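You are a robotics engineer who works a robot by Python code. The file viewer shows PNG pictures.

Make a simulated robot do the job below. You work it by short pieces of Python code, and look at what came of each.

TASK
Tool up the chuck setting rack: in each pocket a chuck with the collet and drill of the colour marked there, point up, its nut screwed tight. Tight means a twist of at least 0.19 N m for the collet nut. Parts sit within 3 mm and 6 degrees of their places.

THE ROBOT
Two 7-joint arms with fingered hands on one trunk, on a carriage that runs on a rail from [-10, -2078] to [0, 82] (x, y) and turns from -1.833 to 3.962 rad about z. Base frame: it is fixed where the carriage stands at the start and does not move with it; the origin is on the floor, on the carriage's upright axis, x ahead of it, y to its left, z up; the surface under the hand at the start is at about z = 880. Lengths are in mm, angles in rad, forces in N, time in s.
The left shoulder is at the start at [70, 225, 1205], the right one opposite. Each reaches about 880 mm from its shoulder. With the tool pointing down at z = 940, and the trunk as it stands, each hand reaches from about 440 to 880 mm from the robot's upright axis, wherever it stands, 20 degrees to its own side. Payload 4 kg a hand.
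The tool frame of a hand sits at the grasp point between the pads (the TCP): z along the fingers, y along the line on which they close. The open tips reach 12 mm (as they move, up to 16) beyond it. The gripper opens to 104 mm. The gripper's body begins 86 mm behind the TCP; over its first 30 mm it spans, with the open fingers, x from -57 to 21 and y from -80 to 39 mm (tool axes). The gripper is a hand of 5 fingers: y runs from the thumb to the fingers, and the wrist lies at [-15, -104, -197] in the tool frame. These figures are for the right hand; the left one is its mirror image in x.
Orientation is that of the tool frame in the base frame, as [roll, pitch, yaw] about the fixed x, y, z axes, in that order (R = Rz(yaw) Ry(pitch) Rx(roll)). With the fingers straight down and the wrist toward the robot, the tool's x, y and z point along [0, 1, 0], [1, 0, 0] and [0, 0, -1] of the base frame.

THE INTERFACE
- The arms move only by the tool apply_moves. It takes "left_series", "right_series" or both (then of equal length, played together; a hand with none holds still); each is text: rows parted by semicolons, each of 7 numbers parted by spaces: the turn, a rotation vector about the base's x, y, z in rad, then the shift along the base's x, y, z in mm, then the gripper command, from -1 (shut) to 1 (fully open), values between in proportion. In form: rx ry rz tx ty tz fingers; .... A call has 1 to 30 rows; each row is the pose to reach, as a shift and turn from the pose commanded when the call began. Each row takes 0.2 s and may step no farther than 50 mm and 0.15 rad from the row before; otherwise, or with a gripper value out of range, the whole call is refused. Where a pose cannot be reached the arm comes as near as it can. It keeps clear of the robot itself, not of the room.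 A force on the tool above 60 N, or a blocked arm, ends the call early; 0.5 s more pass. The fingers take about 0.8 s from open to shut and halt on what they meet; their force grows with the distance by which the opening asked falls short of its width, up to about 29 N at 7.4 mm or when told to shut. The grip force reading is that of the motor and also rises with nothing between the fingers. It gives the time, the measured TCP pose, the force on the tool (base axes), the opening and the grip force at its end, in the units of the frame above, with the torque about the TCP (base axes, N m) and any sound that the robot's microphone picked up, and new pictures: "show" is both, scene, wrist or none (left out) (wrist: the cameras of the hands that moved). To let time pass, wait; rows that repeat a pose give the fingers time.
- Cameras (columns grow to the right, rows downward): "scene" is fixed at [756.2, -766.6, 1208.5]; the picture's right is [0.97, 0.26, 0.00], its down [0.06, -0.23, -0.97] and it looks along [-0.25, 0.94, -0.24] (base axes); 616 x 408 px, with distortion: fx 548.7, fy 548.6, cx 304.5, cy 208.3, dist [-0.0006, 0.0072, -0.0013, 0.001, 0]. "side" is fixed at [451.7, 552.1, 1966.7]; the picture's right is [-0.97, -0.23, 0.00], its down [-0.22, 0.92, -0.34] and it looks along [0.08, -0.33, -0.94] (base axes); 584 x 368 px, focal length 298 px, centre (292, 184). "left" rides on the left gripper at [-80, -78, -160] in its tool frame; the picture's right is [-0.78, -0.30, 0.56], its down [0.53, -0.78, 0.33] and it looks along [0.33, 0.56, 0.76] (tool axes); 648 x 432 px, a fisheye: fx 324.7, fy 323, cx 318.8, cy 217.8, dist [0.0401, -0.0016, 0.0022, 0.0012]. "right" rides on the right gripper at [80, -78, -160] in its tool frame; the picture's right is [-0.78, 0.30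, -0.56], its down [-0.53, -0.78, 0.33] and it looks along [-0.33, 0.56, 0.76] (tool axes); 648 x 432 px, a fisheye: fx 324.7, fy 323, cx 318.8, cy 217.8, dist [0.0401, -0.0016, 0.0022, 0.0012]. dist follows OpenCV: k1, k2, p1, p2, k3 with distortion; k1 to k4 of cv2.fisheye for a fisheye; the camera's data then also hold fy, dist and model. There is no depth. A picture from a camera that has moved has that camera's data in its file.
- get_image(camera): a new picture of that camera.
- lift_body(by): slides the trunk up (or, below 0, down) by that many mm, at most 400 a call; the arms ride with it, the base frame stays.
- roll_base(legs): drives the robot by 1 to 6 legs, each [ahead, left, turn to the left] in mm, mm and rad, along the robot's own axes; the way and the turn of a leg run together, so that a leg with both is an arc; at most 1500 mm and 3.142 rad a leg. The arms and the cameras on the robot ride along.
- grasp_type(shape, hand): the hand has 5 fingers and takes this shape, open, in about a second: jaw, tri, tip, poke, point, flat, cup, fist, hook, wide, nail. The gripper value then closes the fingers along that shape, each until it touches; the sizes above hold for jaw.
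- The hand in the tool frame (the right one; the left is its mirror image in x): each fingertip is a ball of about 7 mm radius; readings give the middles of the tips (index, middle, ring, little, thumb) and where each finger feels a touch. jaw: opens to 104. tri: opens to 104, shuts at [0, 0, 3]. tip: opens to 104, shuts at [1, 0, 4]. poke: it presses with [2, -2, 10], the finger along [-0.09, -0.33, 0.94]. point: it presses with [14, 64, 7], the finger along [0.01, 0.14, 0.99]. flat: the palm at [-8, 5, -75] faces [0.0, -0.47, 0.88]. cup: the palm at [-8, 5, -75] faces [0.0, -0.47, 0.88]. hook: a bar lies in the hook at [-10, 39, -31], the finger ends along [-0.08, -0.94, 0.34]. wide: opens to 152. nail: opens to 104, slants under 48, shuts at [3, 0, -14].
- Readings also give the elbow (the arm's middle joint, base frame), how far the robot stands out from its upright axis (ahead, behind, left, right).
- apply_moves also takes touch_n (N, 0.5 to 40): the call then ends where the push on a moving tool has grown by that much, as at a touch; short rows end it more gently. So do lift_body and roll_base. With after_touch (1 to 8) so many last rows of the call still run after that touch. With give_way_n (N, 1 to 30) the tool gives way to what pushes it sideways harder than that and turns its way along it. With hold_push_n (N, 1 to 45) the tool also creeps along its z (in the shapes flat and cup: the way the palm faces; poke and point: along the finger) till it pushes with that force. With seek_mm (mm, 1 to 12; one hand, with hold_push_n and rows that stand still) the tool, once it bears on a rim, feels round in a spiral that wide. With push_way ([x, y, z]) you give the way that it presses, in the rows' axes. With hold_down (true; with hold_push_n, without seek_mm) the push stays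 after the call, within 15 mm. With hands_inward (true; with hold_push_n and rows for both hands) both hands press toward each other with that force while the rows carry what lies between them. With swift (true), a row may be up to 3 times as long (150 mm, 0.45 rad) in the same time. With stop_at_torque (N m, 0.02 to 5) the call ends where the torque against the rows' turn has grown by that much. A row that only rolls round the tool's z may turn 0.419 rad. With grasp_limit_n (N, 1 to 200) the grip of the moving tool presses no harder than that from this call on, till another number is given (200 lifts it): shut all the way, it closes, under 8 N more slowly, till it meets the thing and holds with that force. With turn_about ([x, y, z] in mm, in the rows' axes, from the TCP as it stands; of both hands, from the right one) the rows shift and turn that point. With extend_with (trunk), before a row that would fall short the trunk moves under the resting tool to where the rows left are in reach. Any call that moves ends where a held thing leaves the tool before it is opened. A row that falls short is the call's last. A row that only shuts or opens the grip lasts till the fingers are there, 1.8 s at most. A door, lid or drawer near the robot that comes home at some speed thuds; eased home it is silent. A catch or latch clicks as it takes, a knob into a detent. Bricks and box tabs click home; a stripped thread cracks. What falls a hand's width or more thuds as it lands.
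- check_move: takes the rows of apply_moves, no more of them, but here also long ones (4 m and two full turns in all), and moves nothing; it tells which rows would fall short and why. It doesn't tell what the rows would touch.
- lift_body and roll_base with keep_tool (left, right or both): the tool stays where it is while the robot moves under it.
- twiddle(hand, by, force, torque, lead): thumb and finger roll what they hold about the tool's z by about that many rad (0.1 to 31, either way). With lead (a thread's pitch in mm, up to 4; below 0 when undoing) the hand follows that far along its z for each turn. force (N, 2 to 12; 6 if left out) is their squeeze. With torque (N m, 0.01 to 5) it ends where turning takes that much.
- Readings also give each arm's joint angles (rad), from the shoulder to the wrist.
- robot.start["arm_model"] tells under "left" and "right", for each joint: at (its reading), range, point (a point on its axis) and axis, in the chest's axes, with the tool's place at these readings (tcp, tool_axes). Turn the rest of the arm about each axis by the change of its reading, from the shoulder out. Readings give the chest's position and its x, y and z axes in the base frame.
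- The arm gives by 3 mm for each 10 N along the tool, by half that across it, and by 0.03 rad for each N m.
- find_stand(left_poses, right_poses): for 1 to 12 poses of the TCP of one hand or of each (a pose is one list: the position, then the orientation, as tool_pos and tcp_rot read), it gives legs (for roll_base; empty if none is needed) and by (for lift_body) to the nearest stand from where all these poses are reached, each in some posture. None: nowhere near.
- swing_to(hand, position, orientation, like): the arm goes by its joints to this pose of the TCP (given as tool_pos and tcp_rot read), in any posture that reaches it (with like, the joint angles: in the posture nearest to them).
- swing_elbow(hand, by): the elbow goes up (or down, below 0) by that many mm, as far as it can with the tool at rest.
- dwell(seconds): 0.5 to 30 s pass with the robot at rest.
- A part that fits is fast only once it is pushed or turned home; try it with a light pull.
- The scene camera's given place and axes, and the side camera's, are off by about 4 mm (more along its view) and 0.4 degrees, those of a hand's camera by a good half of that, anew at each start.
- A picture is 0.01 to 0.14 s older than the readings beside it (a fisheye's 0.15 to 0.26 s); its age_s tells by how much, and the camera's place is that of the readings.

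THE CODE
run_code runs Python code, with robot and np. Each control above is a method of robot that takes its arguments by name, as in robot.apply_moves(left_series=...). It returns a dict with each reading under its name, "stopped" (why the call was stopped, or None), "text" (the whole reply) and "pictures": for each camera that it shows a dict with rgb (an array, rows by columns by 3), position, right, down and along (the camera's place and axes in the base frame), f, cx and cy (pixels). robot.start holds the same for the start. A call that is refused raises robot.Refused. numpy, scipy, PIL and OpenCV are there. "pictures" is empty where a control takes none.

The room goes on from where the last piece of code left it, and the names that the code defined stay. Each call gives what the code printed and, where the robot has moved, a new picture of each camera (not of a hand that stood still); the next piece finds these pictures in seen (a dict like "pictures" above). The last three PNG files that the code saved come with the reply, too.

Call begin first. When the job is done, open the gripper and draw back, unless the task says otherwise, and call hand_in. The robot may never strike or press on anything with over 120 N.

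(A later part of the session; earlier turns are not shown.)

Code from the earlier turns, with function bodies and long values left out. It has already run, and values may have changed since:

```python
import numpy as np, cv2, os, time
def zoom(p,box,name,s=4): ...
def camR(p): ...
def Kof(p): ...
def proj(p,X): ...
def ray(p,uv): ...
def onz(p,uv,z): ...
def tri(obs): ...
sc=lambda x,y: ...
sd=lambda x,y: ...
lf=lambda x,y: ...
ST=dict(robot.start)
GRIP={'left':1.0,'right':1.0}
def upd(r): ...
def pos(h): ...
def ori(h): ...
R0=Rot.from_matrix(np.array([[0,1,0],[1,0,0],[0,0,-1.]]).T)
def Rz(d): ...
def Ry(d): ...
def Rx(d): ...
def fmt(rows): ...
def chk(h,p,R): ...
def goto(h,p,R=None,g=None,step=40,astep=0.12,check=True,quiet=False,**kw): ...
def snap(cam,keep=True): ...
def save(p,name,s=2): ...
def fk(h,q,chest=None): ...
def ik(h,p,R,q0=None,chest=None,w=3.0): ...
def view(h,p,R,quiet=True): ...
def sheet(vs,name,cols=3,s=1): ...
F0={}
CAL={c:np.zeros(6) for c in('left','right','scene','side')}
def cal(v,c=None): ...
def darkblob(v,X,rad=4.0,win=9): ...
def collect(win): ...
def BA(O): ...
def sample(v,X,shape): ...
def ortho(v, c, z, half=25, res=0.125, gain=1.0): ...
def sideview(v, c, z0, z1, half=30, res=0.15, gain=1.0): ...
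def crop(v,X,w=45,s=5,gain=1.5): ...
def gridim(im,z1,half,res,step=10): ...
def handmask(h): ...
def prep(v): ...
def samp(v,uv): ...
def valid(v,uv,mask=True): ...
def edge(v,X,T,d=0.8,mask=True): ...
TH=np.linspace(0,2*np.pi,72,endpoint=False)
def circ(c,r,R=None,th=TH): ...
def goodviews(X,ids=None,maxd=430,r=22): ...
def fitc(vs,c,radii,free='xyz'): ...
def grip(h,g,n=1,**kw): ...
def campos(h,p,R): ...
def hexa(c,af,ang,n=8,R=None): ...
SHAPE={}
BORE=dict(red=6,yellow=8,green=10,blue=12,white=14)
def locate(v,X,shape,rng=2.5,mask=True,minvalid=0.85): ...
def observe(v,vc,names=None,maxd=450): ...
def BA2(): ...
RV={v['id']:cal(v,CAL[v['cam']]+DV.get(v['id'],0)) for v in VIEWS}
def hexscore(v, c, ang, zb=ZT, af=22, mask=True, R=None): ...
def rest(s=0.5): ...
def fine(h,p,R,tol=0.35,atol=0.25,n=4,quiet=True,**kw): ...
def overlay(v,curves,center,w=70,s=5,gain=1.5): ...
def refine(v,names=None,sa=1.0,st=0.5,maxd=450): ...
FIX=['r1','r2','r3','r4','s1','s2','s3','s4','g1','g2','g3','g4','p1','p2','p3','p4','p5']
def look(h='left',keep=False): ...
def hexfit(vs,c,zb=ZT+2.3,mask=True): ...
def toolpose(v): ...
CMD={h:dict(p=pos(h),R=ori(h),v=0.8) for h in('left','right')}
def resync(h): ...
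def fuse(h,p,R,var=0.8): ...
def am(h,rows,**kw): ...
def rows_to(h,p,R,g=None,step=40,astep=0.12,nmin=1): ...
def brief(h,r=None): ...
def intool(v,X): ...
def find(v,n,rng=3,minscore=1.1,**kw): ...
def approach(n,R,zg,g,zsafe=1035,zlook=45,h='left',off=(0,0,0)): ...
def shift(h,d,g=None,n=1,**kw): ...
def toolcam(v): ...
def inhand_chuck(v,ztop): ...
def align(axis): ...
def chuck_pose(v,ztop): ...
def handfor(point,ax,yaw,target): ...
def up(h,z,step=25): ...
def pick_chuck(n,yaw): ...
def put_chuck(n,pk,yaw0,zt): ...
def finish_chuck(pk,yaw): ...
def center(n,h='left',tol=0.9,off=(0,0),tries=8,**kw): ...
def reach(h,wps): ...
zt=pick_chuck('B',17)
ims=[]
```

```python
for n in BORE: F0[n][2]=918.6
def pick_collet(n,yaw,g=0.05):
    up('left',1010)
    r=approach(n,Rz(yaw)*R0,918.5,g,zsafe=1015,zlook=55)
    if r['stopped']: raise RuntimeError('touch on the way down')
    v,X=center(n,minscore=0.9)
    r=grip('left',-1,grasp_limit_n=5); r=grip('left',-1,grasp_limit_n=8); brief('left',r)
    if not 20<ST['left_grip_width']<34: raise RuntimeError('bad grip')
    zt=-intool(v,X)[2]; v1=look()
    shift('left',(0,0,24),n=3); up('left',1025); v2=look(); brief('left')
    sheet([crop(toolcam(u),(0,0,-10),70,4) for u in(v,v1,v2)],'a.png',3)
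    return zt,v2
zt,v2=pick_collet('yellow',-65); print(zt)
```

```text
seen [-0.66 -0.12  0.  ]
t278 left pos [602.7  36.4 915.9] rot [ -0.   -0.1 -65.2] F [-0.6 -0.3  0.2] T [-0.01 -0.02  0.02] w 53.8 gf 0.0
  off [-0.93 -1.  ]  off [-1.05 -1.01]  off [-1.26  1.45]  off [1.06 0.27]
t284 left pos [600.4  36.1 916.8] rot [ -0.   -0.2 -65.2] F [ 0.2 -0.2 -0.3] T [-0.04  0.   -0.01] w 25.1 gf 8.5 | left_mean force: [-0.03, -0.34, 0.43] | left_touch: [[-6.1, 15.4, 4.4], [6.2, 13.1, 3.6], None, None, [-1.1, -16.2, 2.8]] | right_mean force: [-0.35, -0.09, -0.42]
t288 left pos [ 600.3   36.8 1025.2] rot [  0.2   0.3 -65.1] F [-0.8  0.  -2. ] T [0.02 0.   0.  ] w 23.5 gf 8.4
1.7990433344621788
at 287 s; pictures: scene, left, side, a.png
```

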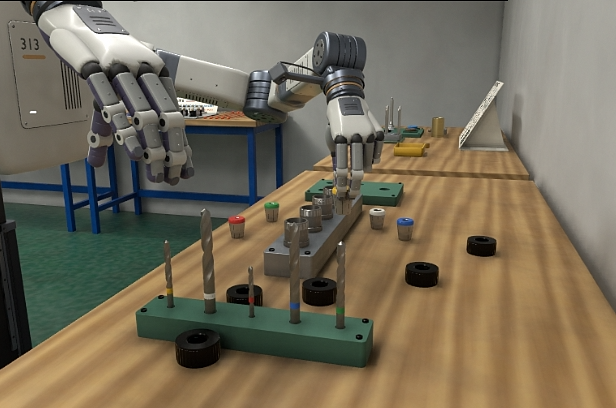

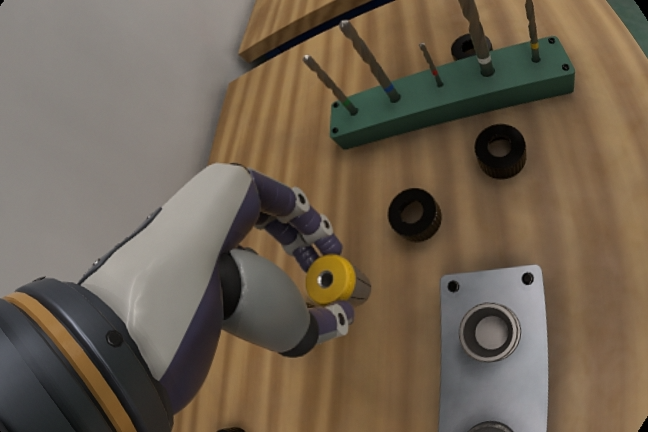

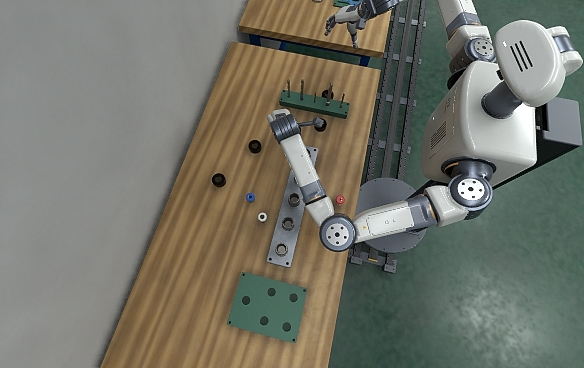

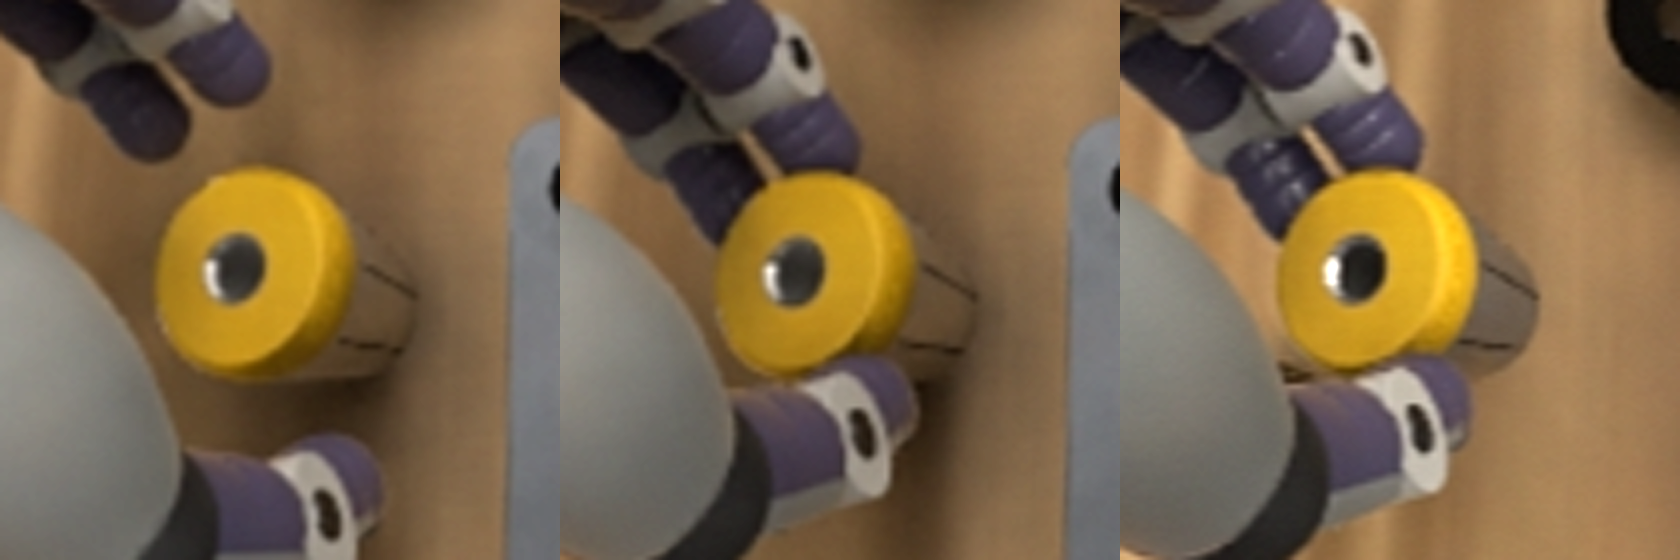

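```python
def collet_xy(v,n,zt):
    tv=toolcam(v); az=np.arctan2(tv['position'][1],tv['position'][0])
    r=locate(tv,np.array([0,0,zt]),[circ((0,0,-3.5),16.5,th=az+np.radians(np.linspace(-10,270,60)))],rng=5,mask=False); print('  in hand',r)
    return r[0]
def put_collet(n,k,yaw,zt):
    goto('left',(*F0[k][:2],1025),Rz(yaw)*R0,step=30,quiet=True)
    v=look(); c=collet_xy(v,n,zt); find(v,k,rng=3.5,minscore=0.5) if False else None
    p,R=handfor(c,[0,0,1],yaw,F0[k]+[0,0,44]); goto('left',p,R,step=20,quiet=True)
    v=refine(look(),sa=1.5,st=0.8); tp,tR=toolpose(v); c=collet_xy(v,n,zt); print(v['n'],'top - chuck',tp+(tR*R0.inv()).apply(c)-F0[k]); fuse('left',tp,tR,0.7)
    p,R=handfor(c,[0,0,1],yaw,F0[k]+[0,0,0]); r=goto('left',p,R,step=2.5,touch_n=4,check=False,quiet=True); brief('left'); print('collet top over rim',pos('left')[2]+zt-F0[k][2])
    return r
FIX+=['c1','c3','c4','c5']
r=put_collet('yellow','c2',-30,zt)
```

```text
in hand (array([-1.98, -0.62,  1.8 ]), np.float64(1.2726019620895386))
  in hand (array([0.69, 1.22, 1.8 ]), np.float64(1.260297179222107))
4 top - chuck [ 1.    0.39 44.01]
t295 left pos [518.  159.8 973.5] rot [ -0.1   0.  -29.6] F [-0.1  0.3 -1.2] T [-0.02  0.01  0.  ] w 23.1 gf 7.8 STOPPED: stopped in row 15 (left hand): the force on the tool changed by as much as was asked; the commanded pose now lies on the row's line, as far along as the tool got | left_touch: [[-6.2, 13.8, 4.1], [7.0, 12.9, 4.5], None, None, [-1.1, -15.9, 2.7]] | stopped in row 15 (left hand): the force on the tool changed by as much as was asked; the commanded pose now lies on the row's line, as far along as the tool got
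t295 left pos [518.  159.8 973.5] rot [ -0.1   0.  -29.6] F [-0.1  0.3 -1.2] T [-0.02  0.01  0.  ] w 23.1 gf 7.8
collet top over rim 14.563384421335968
at 295 s; pictures: scene, left, side
```

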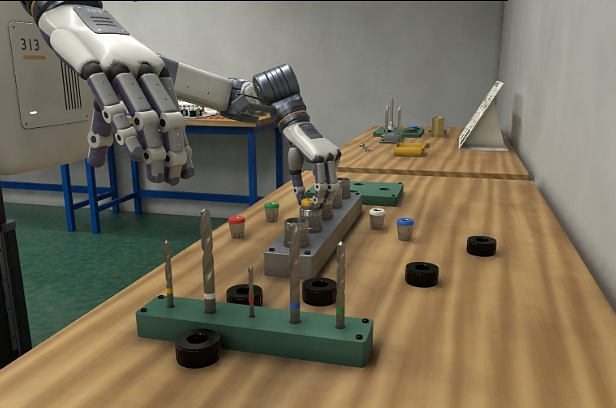

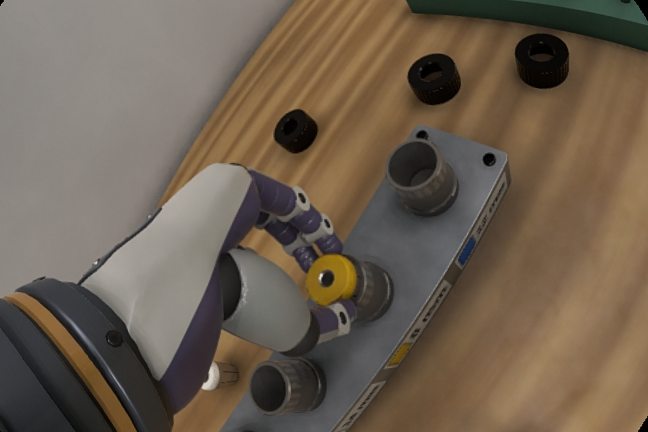

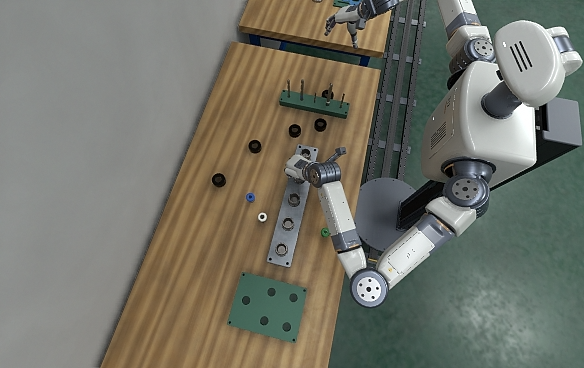

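```python
r=grip('left',-0.05); brief('left',r)
shift('left',(0,0,50),n=4)
v=refine(look()); goto('left',(600,170,1020),Rz(-10)*Rx(15)*R0); w=refine(look())
goto('left',(520,230,1030),Rz(-20)*Ry(-25)*R0); u=refine(look())
print(fitc([v,w,u],F0['c2']+[0,0,4],[16.5],'xyz')[0]+[0,0,3.5]-F0['c2'], fitc([v,w,u],F0['c2']+[0,0,8],[4.65],'xyz')[0]+[0,0,.6]-F0['c2'])
s=cal(snap('scene',False),CAL['scene'])
sheet([crop(x,F0['c2'],50,5) for x in(v,w,u)]+[gridim(sideview(s,F0['c2'],910,1000,half=32,res=.2,gain=1.4),1000,32,.2)],'a.png',4)
```

```text
t296 left pos [518.  159.8 973.5] rot [ -0.1   0.  -29.6] F [ 0.4 -0.5  0. ] T [-0.03 -0.01  0.03] w 49.4 gf 0.1 | left_mean force: [-0.13, 0.1, -0.35] | right_mean force: [0.13, 0.16, -0.03]
t299 left pos [ 598.2  169.7 1019.4] rot [ 15.1   0.  -10.1] F [0.7 0.2 0.1] T [ 0.01 -0.03  0.03] w 49.4 gf 0.1
t301 left pos [ 521.2  227.8 1031. ] rot [  0.1 -25.2 -20.1] F [0.8 1.1 0.1] T [-0.01  0.02  0.  ] w 49.4 gf 0.2
[-0.04  0.28  8.43] [0.09 0.28 7.63]
at 302 s; pictures: scene, left, side, a.png
```

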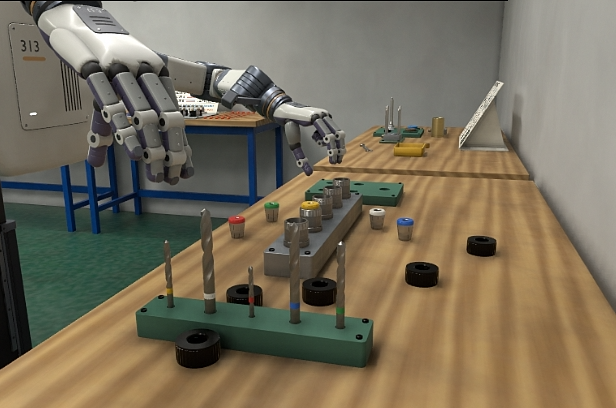

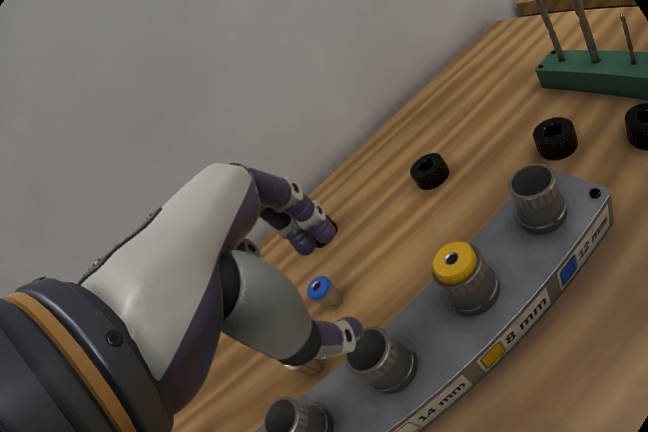

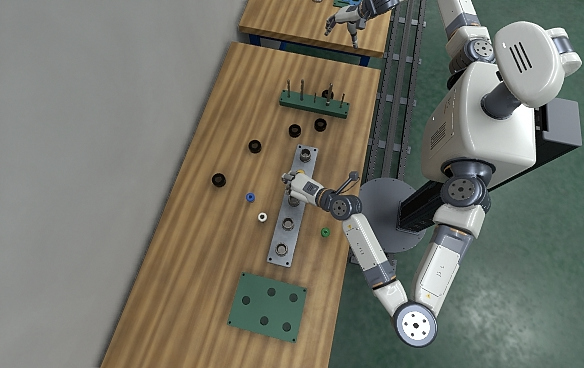

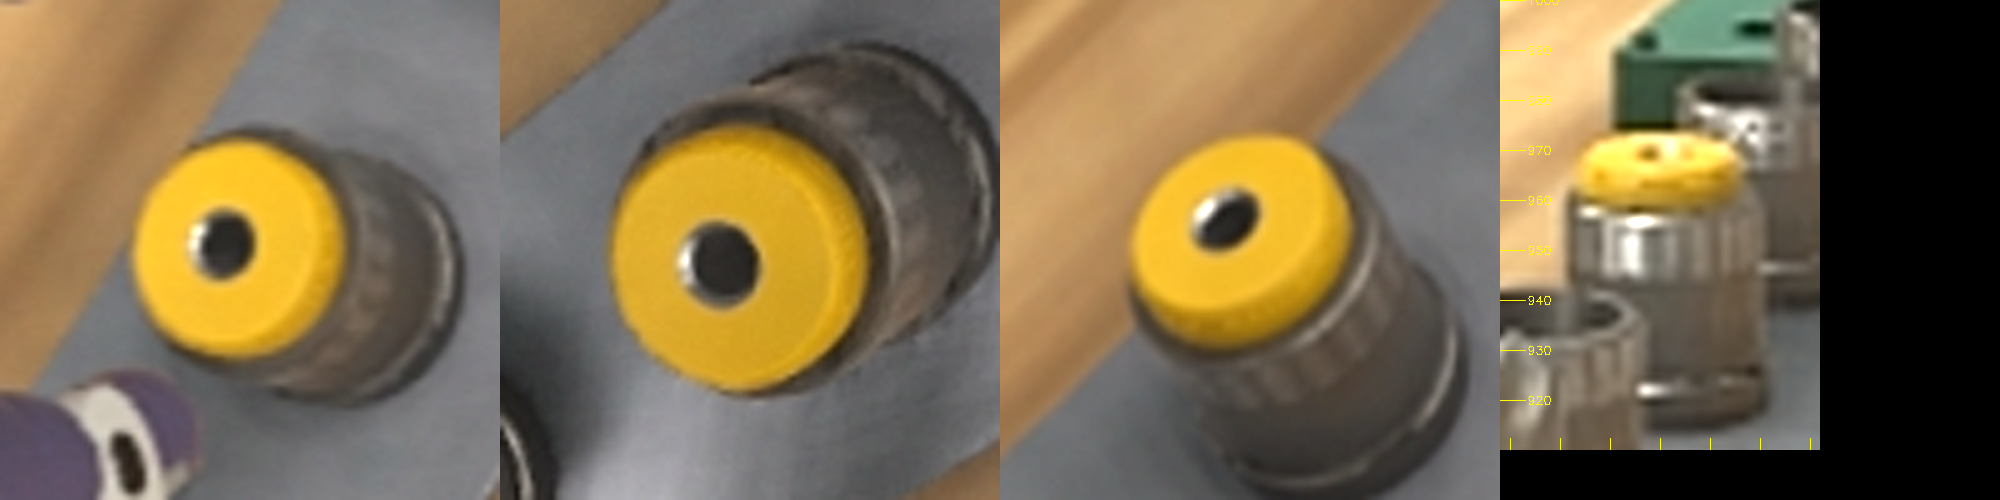

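```python
def pick_collet(n,yaw,g=0.05):
    up('left',1010)
    r=approach(n,Rz(yaw)*R0,919.3,g,zsafe=1015,zlook=55)
    if r['stopped']: raise RuntimeError('touch on the way down')
    v,X=center(n,minscore=0.9)
    r=grip('left',-1,grasp_limit_n=5); r=grip('left',-1,grasp_limit_n=8); brief('left',r)
    if not 20<ST['left_grip_width']<34: raise RuntimeError('bad grip')
    zt=-intool(v,X)[2]
    shift('left',(0,0,24),n=3); up('left',1028)
    return zt
CIMS=[]
def collet(n,k,yaw0,yaw1):
    zt=pick_collet(n,yaw0); 
    if k in FIX: FIX.remove(k)
    r=put_collet(n,k,yaw1,zt); h=pos('left')[2]+zt-F0[k][2]
    if h>17.5: raise RuntimeError('high')
    grip('left',-0.05); shift('left',(0,0,50),n=4)
    v=refine(look()); r=locate(v,F0[k]+[0,0,8],SHAPE[n],mask=False); print('seated off',r[0]-F0[k]-[0,0,8],r[1]); CIMS.append(crop(v,F0[k],50,4))
collet('blue','c1',-20,-40); collet('white','c3',-40,-30); sheet(CIMS,'a.png',4)
for yaw in(-30,-50,-70,-90):
    print(yaw,reach('left',[((355,204,z),Rz(yaw)*R0) for z in(1015,919,1028)]))
```

```text
seen [0.77 0.92 0.  ]
t307 left pos [676.1 272.  918.9] rot [  0.    0.2 -19.9] F [ 0.  -1.  -0.5] T [-0.02 -0.04 -0.04] w 53.8 gf 0.1
  off [1.72 2.12]  off [-2.17 -1.62]  off [0.36 0.39]
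t312 left pos [677.3 271.1 919. ] rot [  0.    0.1 -19.9] F [-0.4 -0.4  0.8] T [ 0.01 -0.01 -0.04] w 23.3 gf 8.0 | left_mean force: [-0.25, -0.05, -0.22] | left_touch: [[-6.2, 14.9, 4.1], [6.5, 12.7, 3.8], None, None, [-0.7, -16.9, 3.2]] | right_mean force: [0.17, 0.18, 0.31]
  in hand (array([-0.99, -2.12, -0.2 ]), np.float64(1.3443044424057007))
  in hand (array([ 1.54, -1.06, -0.2 ]), np.float64(1.3065954446792603))
5 top - chuck [ 1.04  0.66 43.53]
t323 left pos [516.9  70.6 973. ] rot [  0.3  -0.5 -40.1] F [ 0.1  0.4 -2.4] T [-0.02  0.   -0.03] w 23.8 gf 7.7 STOPPED: stopped in row 16 (left hand): the force on the tool changed by as much as was asked; the commanded pose now lies on the row's line, as far along as the tool got | left_touch: [[-6.9, 15.4, 4.7], [7.4, 12.5, 3.9], None, None, [0.4, -16.3, 2.3]] | stopped in row 16 (left hand): the force on the tool changed by as much as was asked; the commanded pose now lies on the row's line, as far along as the tool got
t323 left pos [516.9  70.6 973. ] rot [  0.3  -0.5 -40.1] F [ 0.1  0.4 -2.4] T [-0.02  0.   -0.03] w 23.8 gf 7.7
collet top over rim 11.91880609254929
seated off [-0.13  0.28  0.  ] 1.269646167755127
seen [-0.38 -0.01  0.  ]
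t334 left pos [615.  333.3 918.2] rot [ -0.1   0.1 -40.1] F [ 0.5  0.6 -0.5] T [-0.01  0.03 -0.02] w 53.3 gf 0.1
  off [1.19 0.69]  off [1.01 0.97]Traceback (most recent call last):
  File "code37", line 14, in collet
    zt=pick_collet(n,yaw0);
  File "code37", line 6, in pick_collet
    v,X=center(n,minscore=0.9)
        ~~~~~~^^^^^^^^^^^^^^^^
  File "code28", line 4, in center
    v=look(h); X=find(v,n,**kw); e=intool(v,X)-[*off,0]; e[2]=0; print('  off',e[:2],end='')
                 ~~~~^^^^^^^^^^
  File "code20", line 35, in find
    if r is None or r[1]<minscore: raise RuntimeError('%s not found %s'%(n,r))
                                   ^^^^^^^^^^^^^^^^^^^^^^^^^^^^^^^^^^^^^^^^^^^
RuntimeError: white not found None
at 336 s; pictures: scene, left, side
```

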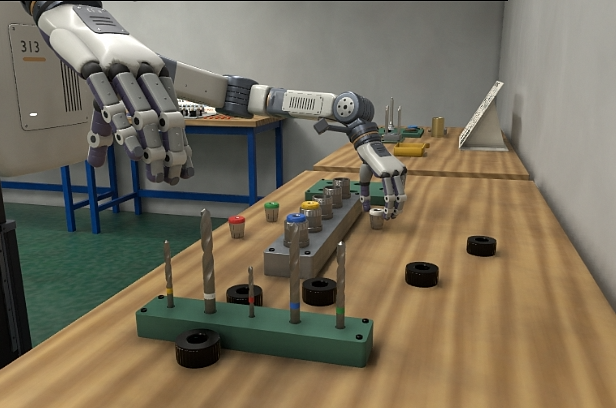

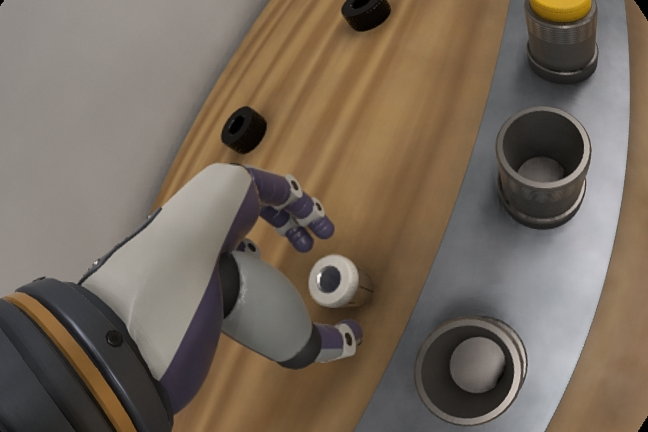

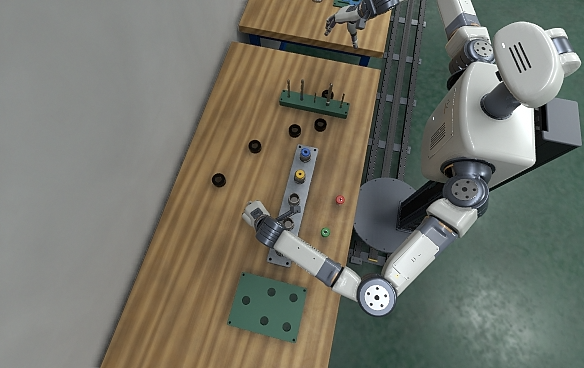

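```python
RB=dict(red=3.4,yellow=4.6,green=5.55,blue=6.3,white=7.85)
def collet_shape(n,az):
    return [circ((0,0,-0.6),RB[n],th=TH[::2]),circ((0,0,-1.3),16.1,th=az+np.radians(np.linspace(100,260,30))),circ((0,0,-7),16.2,th=az+np.radians(np.linspace(-20,80,20)))]
def find(v,n,rng=3.5,minscore=1.1,**kw):
    d=v['position']-F0[n]; sh=collet_shape(n,np.arctan2(d[1],d[0])) if n in RB else SHAPE[n]
    r=locate(v,F0[n],sh,rng=rng,mask=False,**kw)
    if r is None or r[1]<minscore: raise RuntimeError('%s not found %s'%(n,r))
    return r[0]
def collet_xy(v,n,zt):
    tv=toolcam(v); az=np.arctan2(tv['position'][1],tv['position'][0])
    r=locate(tv,np.array([0,0,zt]),collet_shape(n,az),rng=5,mask=False); print('  in hand',r)
    return r[0]
v=look(); X=find(v,'white'); print(X-F0['white'],intool(v,X)); d=v['position']-X
sheet([overlay(v,[s[0]+X for s in collet_shape('white',np.arctan2(d[1],d[0]))],X,60,5,1.0)],'b.png',1)
def grab_collet(n):
    v,X=center(n,minscore=0.9)
    r=grip('left',-1,grasp_limit_n=5); r=grip('left',-1,grasp_limit_n=8); brief('left',r)
    if not 20<ST['left_grip_width']<34: raise RuntimeError('bad grip')
    zt=-intool(v,X)[2]
    shift('left',(0,0,24),n=3); up('left',1028)
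    return zt
def seat_collet(n,k,yaw1,zt):
    if k in FIX: FIX.remove(k)
    r=put_collet(n,k,yaw1,zt); h=pos('left')[2]+zt-F0[k][2]
    if h>17.5: raise RuntimeError('high')
    grip('left',-0.05); shift('left',(0,0,50),n=4)
    F0[n]=F0[k]+[0,0,8]
    v=refine(look()); print('seated off',find(v,n)-F0[n]); CIMS.append(crop(v,F0[k],50,4))
zt=grab_collet('white'); seat_collet('white','c3',-30,zt); sheet(CIMS,'a.png',4)
for yaw in(-30,-50,-70,-90):
    print(yaw,reach('left',[((355,204,z),Rz(yaw)*R0) for z in(1015,919,1028)]))
```

```text
[ 1.42 -0.31  0.  ] [0.47 1.02 0.3 ]
  off [0.46 1.02]  off [0.47 1.03]  off [ 0.03 -1.51]  off [-1.18 -1.94]  off [-0.27 -1.49]  off [ 0.75 -0.81]
t344 left pos [614.7 332.6 919.6] rot [ -0.1   0.1 -40.1] F [-0.8  0.9  0.4] T [0.01 0.   0.  ] w 24.5 gf 8.2 | left_mean force: [-0.23, 0.18, 0.79] | left_touch: [[-7.3, 15.0, 3.9], [6.5, 13.3, 3.3], None, None, [-0.2, -16.6, 2.8]] | right_mean force: [0.26, -0.1, -0.13]
  in hand (array([ 1.64, -1.47, -1.2 ]), np.float64(1.9260154962539673))
  in hand (array([-0.04, -0.2 , -1.2 ]), np.float64(1.950800895690918))
1 top - chuck [ 0.03  1.79 43.89]
t354 left pos [516.2 251.5 974. ] rot [ -0.1  -0.3 -29.8] F [0.  0.3 0.4] T [ 0.   -0.06  0.02] w 25.2 gf 8.3 STOPPED: stopped in row 16 (left hand): the force on the tool changed by as much as was asked; the commanded pose now lies on the row's line, as far along as the tool got | left_touch: [[-6.5, 14.9, 4.1], [7.7, 12.8, 6.0], None, None, [-0.1, -16.0, 2.8]] | stopped in row 16 (left hand): the force on the tool changed by as much as was asked; the commanded pose now lies on the row's line, as far along as the tool got
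t354 left pos [516.2 251.5 974. ] rot [ -0.1  -0.3 -29.8] F [0.  0.3 0.4] T [ 0.   -0.06  0.02] w 25.2 gf 8.3
collet top over rim 11.887117827955876
seated off [-0.28  0.49  0.  ]
-30 left hand would fall short: row 1, 2, 3 (row 1: joint 4 at its end (1 is at the shoulder); short by 36.0 mm and 0.0 rad; the last pose is in reach with the trunk moved by -150.0 mm; with extend_with the robot looks for a place from which the rows are in reach)
-50 left hand would fall short: row 1, 3 (row 1: joint 4 at its end (1 is at the shoulder); short by 4.0 mm and 0.0 rad; the last pose is in reach with the trunk moved by -50.0 mm; with extend_with the robot looks for a place from which the rows are in reach)
-70 every row is in reach
-90 every row is in reach
at 357 s; pictures: scene, left, side, b.png, a.png
```

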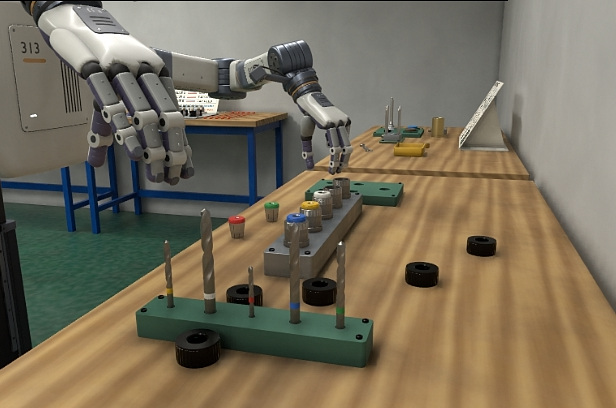

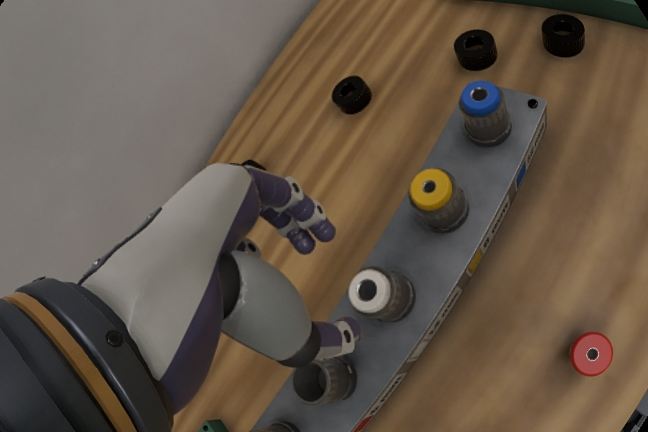

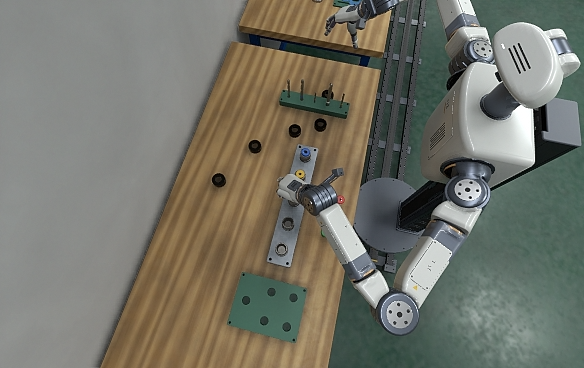

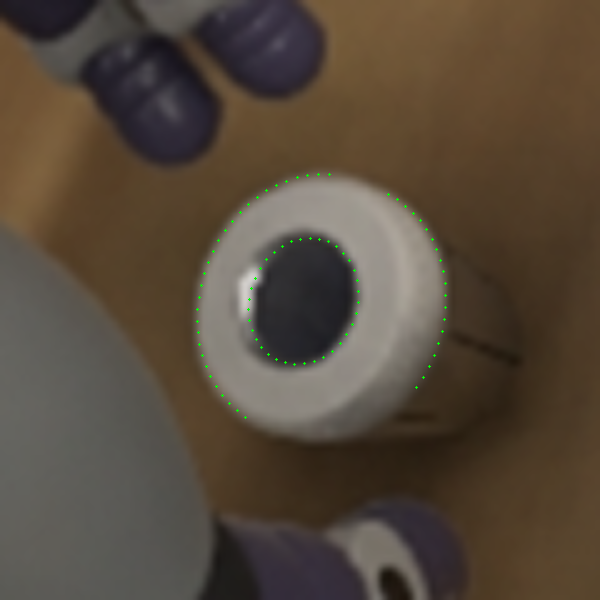

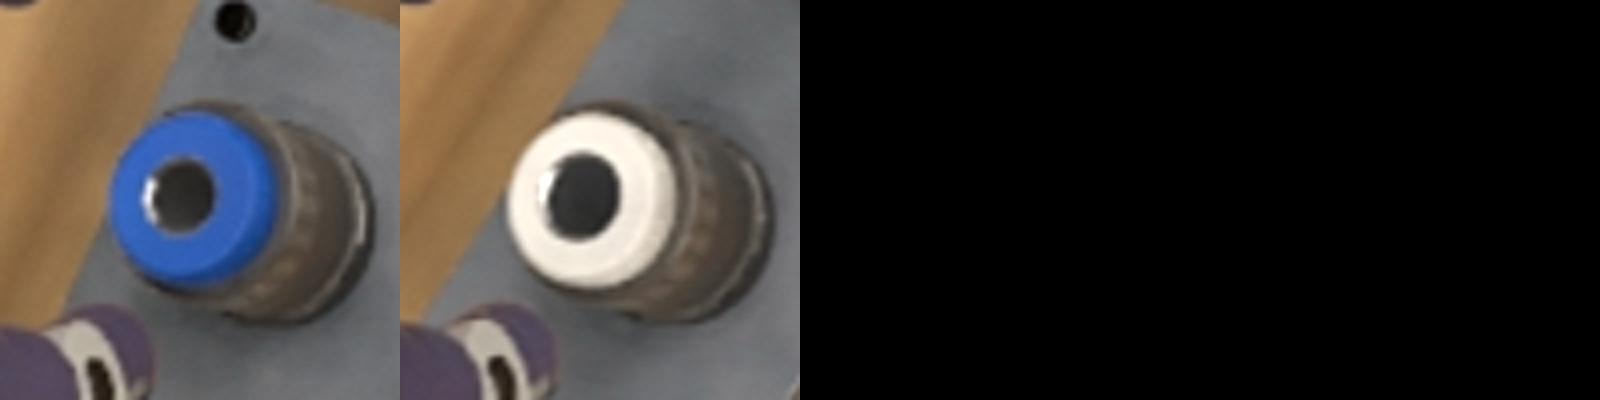

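```python
def collet(n,k,yaw0,yaw1):
    up('left',1012)
    r=approach(n,Rz(yaw0)*R0,919.3,0.05,zsafe=1018,zlook=55)
    if r['stopped']: raise RuntimeError('touch on the way down')
    zt=grab_collet(n); seat_collet(n,k,yaw1,zt)
_brief=brief
def brief(h,r=None):
    s='t%.0f %s pos %s rot %s F %s T %s w %.1f gf %.1f'%(ST['t'],h,pos(h),np.round((ori(h)*R0.inv()).as_euler('xyz',degrees=True),1),np.array(ST[h+'_ft_force']),np.array(ST[h+'_torque']),ST[h+'_grip_width'],ST[h+'_grasp_force'])
    if r is not None:
        if r.get('stopped'): s+=' STOPPED: '+str(r['stopped'])[:110]
        for k in r:
            if k not in robot.start and 'joints allow' not in k and not k.startswith('stopped') and not k.startswith('right' if h=='left' else 'left'): s+=' | %s: %s'%(k,r[k])
    print(s)
collet('red','c4',-85,-40); collet('green','c5',-60,-20); sheet(CIMS,'a.png',4)
```

```text
seen [ 0.15 -0.33  0.  ]
t363 left pos [356.  203.3 918.1] rot [ -0.2  -0.2 -85. ] F [ 0.6 -0.6  0. ] T [-0.02 -0.01  0.  ] w 53.6 gf 0.1
  off [-0.58 -0.2 ]
t366 left pos [355.  202.7 919.7] rot [ -0.2  -0.2 -85.1] F [-0.2  0.7 -0.8] T [ 0.03 -0.02  0.01] w 24.1 gf 7.0 | left_mean force: [0.12, 0.21, -0.09] | left_touch: [[-6.5, 15.4, 4.3], [6.3, 14.0, 3.3], None, None, [0.3, -15.1, 2.7]]
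  in hand (array([0.66, 0.59, 0.3 ]), np.float64(1.6277499198913574))
  in hand (array([-0.13,  0.65,  0.3 ]), np.float64(1.572319507598877))
2 top - chuck [-1.59  0.28 44.9 ]
t376 left pos [518.  340.4 973.3] rot [  0.2   0.  -40. ] F [ 0.   0.4 -0.1] T [ 0.03 -0.03  0.04] w 24.3 gf 8.2 STOPPED: stopped in row 16 (left hand): the force on the tool changed by as much as was asked; the commanded pose now l | left_touch: [[-7.1, 14.2, 4.4], [5.0, 14.6, 6.5], None, None, [-0.1, -16.6, 3.6]]
t376 left pos [518.  340.4 973.3] rot [  0.2   0.  -40. ] F [ 0.   0.4 -0.1] T [ 0.03 -0.03  0.04] w 24.3 gf 8.2
collet top over rim 12.522675905231608
seated off [-0.6  -0.11  0.  ]
seen [-0.12  0.52  0.  ]
t385 left pos [382.9 334.  919.5] rot [ -0.1   0.  -60.1] F [-0.1 -0.6 -0.1] T [-0.01  0.01  0.02] w 53.5 gf 0.1
  off [ 0.25 -0.56]
t388 left pos [382.9 334.  919.5] rot [ -0.1   0.  -60.1] F [ 0.1 -0.2  0. ] T [-0.01 -0.01 -0.02] w 25.3 gf 5.8 | left_mean force: [0.09, -0.44, -0.18] | left_touch: [[-7.5, 13.5, 4.8], [7.3, 13.2, 4.2], None, None, [-1.3, -15.8, 3.9]]
  in hand (array([-0.  , -0.21, -1.  ]), np.float64(1.4675397872924805))
  in hand (array([-0.1 , -2.47, -1.  ]), np.float64(1.4250617027282715))
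0 top - chuck [-0.23 -0.53 43.25]
t398 left pos [520.6 432.  972.1] rot [  0.1  -0.1 -19.9] F [ 0.4 -0.1  0.1] T [-0.02 -0.01 -0.01] w 26.4 gf 8.1 STOPPED: stopped in row 16 (left hand): the force on the tool changed by as much as was asked; the commanded pose now l | left_touch: [[-8.1, 14.1, 3.6], [7.0, 15.0, 7.4], None, None, [-1.4, -15.2, 3.9]]
t398 left pos [520.6 432.  972.1] rot [  0.1  -0.1 -19.9] F [ 0.4 -0.1  0.1] T [-0.02 -0.01 -0.01] w 26.4 gf 8.1
collet top over rim 10.254775219864769
seated off [-0.21  0.11  0.  ]
at 401 s; pictures: scene, left, side, a.png
```

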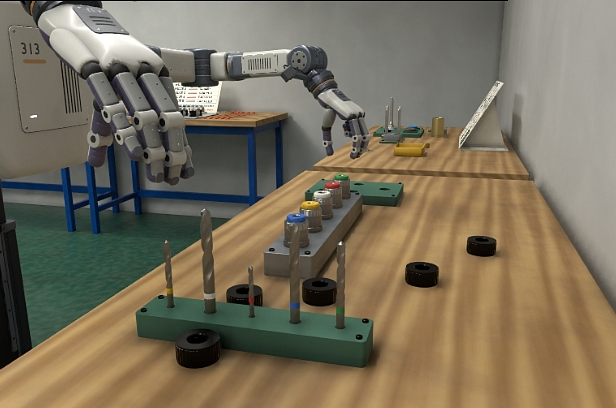

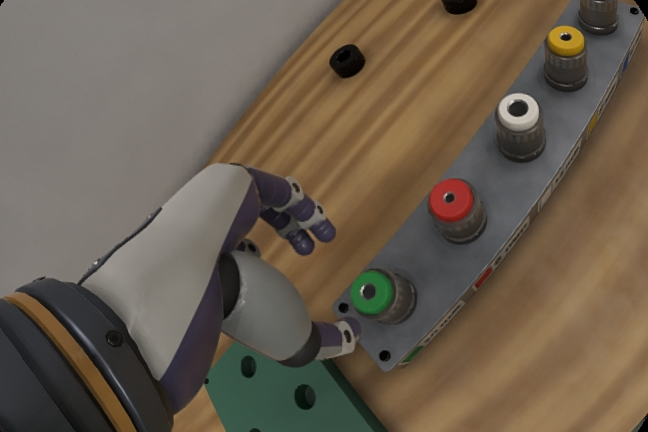

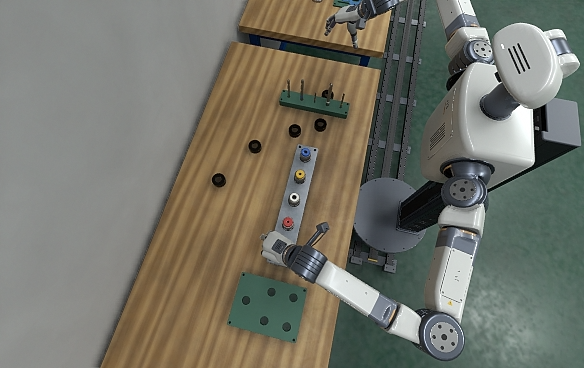

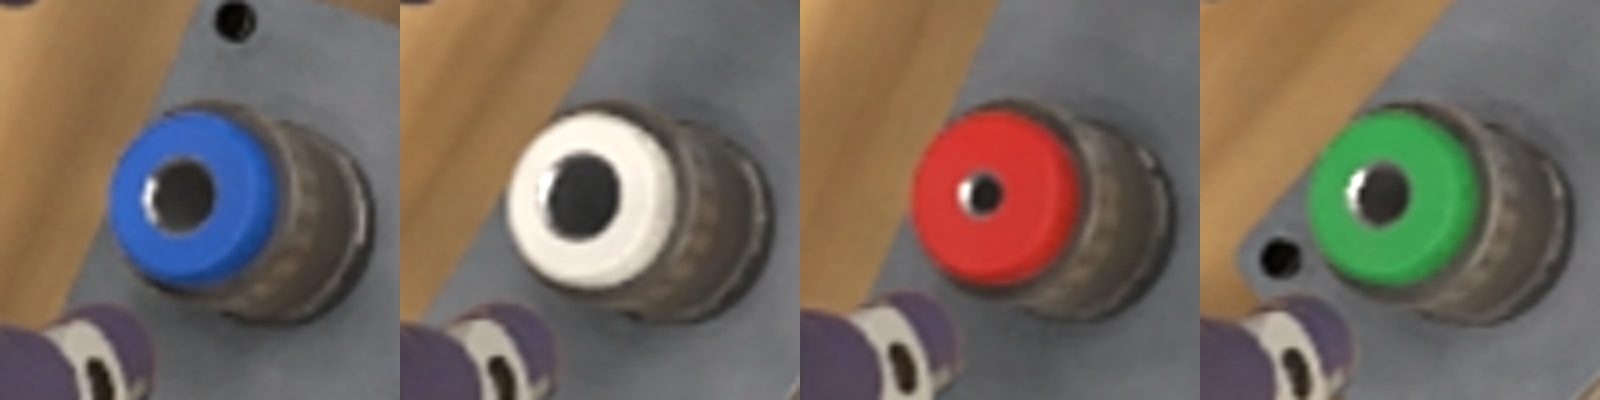

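```python
for n,k in dict(blue='c1',yellow='c2',white='c3',red='c4',green='c5').items(): F0[n]=F0[k]+[0,0,8]
def nut_shape(az,rin=12.05):
    return [circ((0,0,0),rin,th=az+np.radians(np.linspace(-70,70,16))),circ((0,0,-0.3),24.8,th=az+np.radians(np.linspace(95,265,40))),circ((0,0,-23.3),24.8,th=az+np.radians(np.linspace(-70,70,30)))]
def find(v,n,rng=3.5,minscore=1.1,**kw):
    d=v['position']-F0[n]; az=np.arctan2(d[1],d[0]); sh=collet_shape(n,az) if n in RB else nut_shape(az) if n[0]=='n' else SHAPE[n]
    r=locate(v,F0[n],sh,rng=rng,mask=False,**kw)
    if r is None or r[1]<minscore: raise RuntimeError('%s not found %s'%(n,r))
    return r[0]
up('left',1020)
n='n2'
r=approach(n,Rz(-20)*R0,898,0.45,zsafe=1025,zlook=60)
v,X=center(n); d=v['position']-X; print(intool(v,X))
sheet([overlay(v,[s[0]+X for s in nut_shape(np.arctan2(d[1],d[0]))],X,90,4,2.0)],'a.png',1)
```

```text
seen [0.84 0.27 0.  ]
t409 left pos [723.5  57.3 898.3] rot [  0.   0. -20.] F [-0.4  0.2 -0.6] T [ 0.02  0.   -0.02] w 74.6 gf 0.1
  off [ 0.39 -0.14]
[ 0.39 -0.14 -4.72]
at 410 s; pictures: scene, left, side, a.png
```

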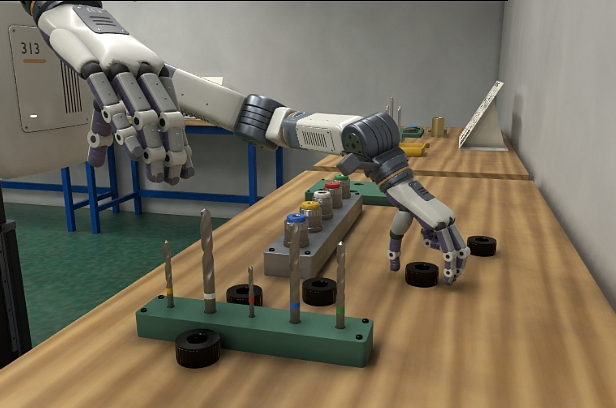

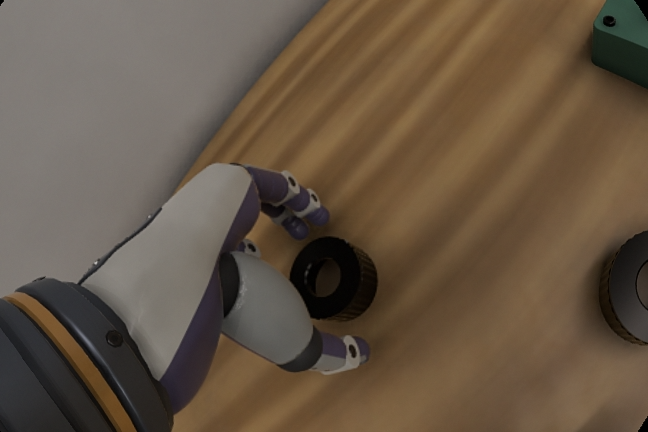

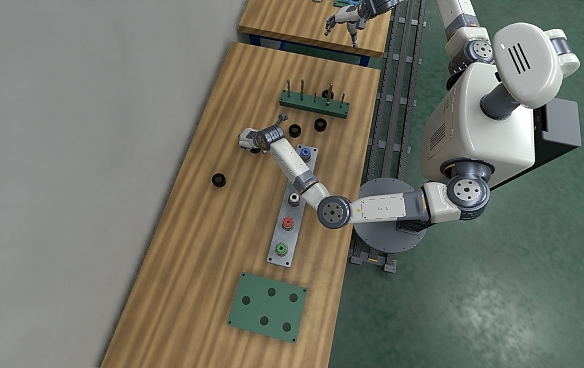

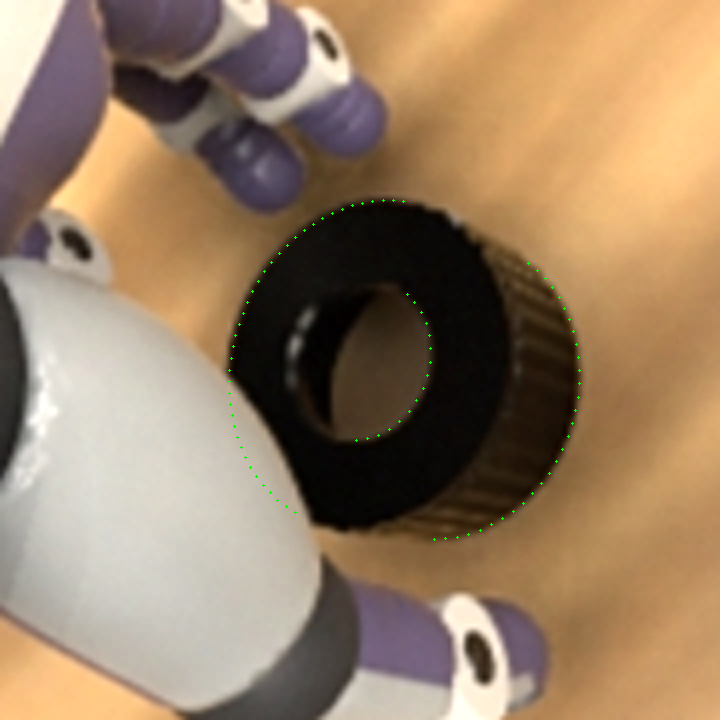

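```python
print(ST['left_elbow'],ST['chest position'])
def nut_pose(v,zt,show=None):
    tv=toolcam(v); az=np.arctan2(tv['position'][1],tv['position'][0])
    top=[circ((0,0,0),12.05,th=az+np.radians(np.linspace(-70,70,16))),circ((0,0,-0.3),24.8,th=az+np.radians(np.linspace(90,215,40)))]
    a=locate(tv,np.array([0,0,zt]),top,rng=5,mask=False)
    bs=[circ((0,0,0),24.8,th=az+np.radians(np.linspace(-25,75,30)))]
    b=locate(tv,a[0]+[0,0,-23.3],bs,rng=2.5,mask=False)
    print('  nut in hand',a[0],round(a[1],2),None if b is None else (b[0],round(b[1],2)))
    if show is not None: show.append(overlay(tv,[s[0]+a[0] for s in top]+([bs[0][0]+b[0]] if b else []),(0,0,-5),70,4,2.0))
    return a[0],(None if b is None else b[0])
zt=-intool(v,X)[2]; ims=[]
nut_pose(v,zt,ims)
grip('left',-1,grasp_limit_n=5); r=grip('left',-1,grasp_limit_n=10); brief('left',r)
nut_pose(look(),zt,ims)
shift('left',(0,0,24),n=3); up('left',1025); r=rest(1); brief('left',r)
nut_pose(look(),zt,ims); sheet(ims,'a.png',3)
```

```text
[376.0, 305.0, 1097.7] [0.9, 0.3, 1222.7]
  nut in hand [-0.06  0.45  4.72] 1.7 (array([ -0.23,   0.46, -18.58]), np.float64(1.92))
t412 left pos [723.8  57.5 897.7] rot [  0.1   0.  -20. ] F [-0.1  0.6  0.6] T [-0.02  0.02  0.01] w 41.7 gf 10.4 | left_mean force: [-0.02, 0.45, 0.18] | left_touch: [[-7.9, 22.1, 4.2], [7.2, 22.0, 4.5], None, None, [-1.9, -24.6, 2.6]]
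  nut in hand [-0.79  0.39  4.72] 1.68 (array([ -0.9 ,   0.32, -18.58]), np.float64(1.91))
t416 left pos [ 723.5   57.  1025.3] rot [  0.1   0.  -20. ] F [ 0.1 -0.5 -1.6] T [ 0.03 -0.02  0.  ] w 41.2 gf 10.2 | left_mean force: [0.06, 0.15, -1.87] | left_touch: [[-8.5, 23.5, 4.6], [6.4, 22.7, 3.7], None, None, [-1.5, -25.1, 3.5]]
  nut in hand [-0.45  0.52  4.72] 2.08 (array([ -0.33,   0.86, -18.58]), np.float64(2.14))
at 417 s; pictures: scene, left, side, a.png
```

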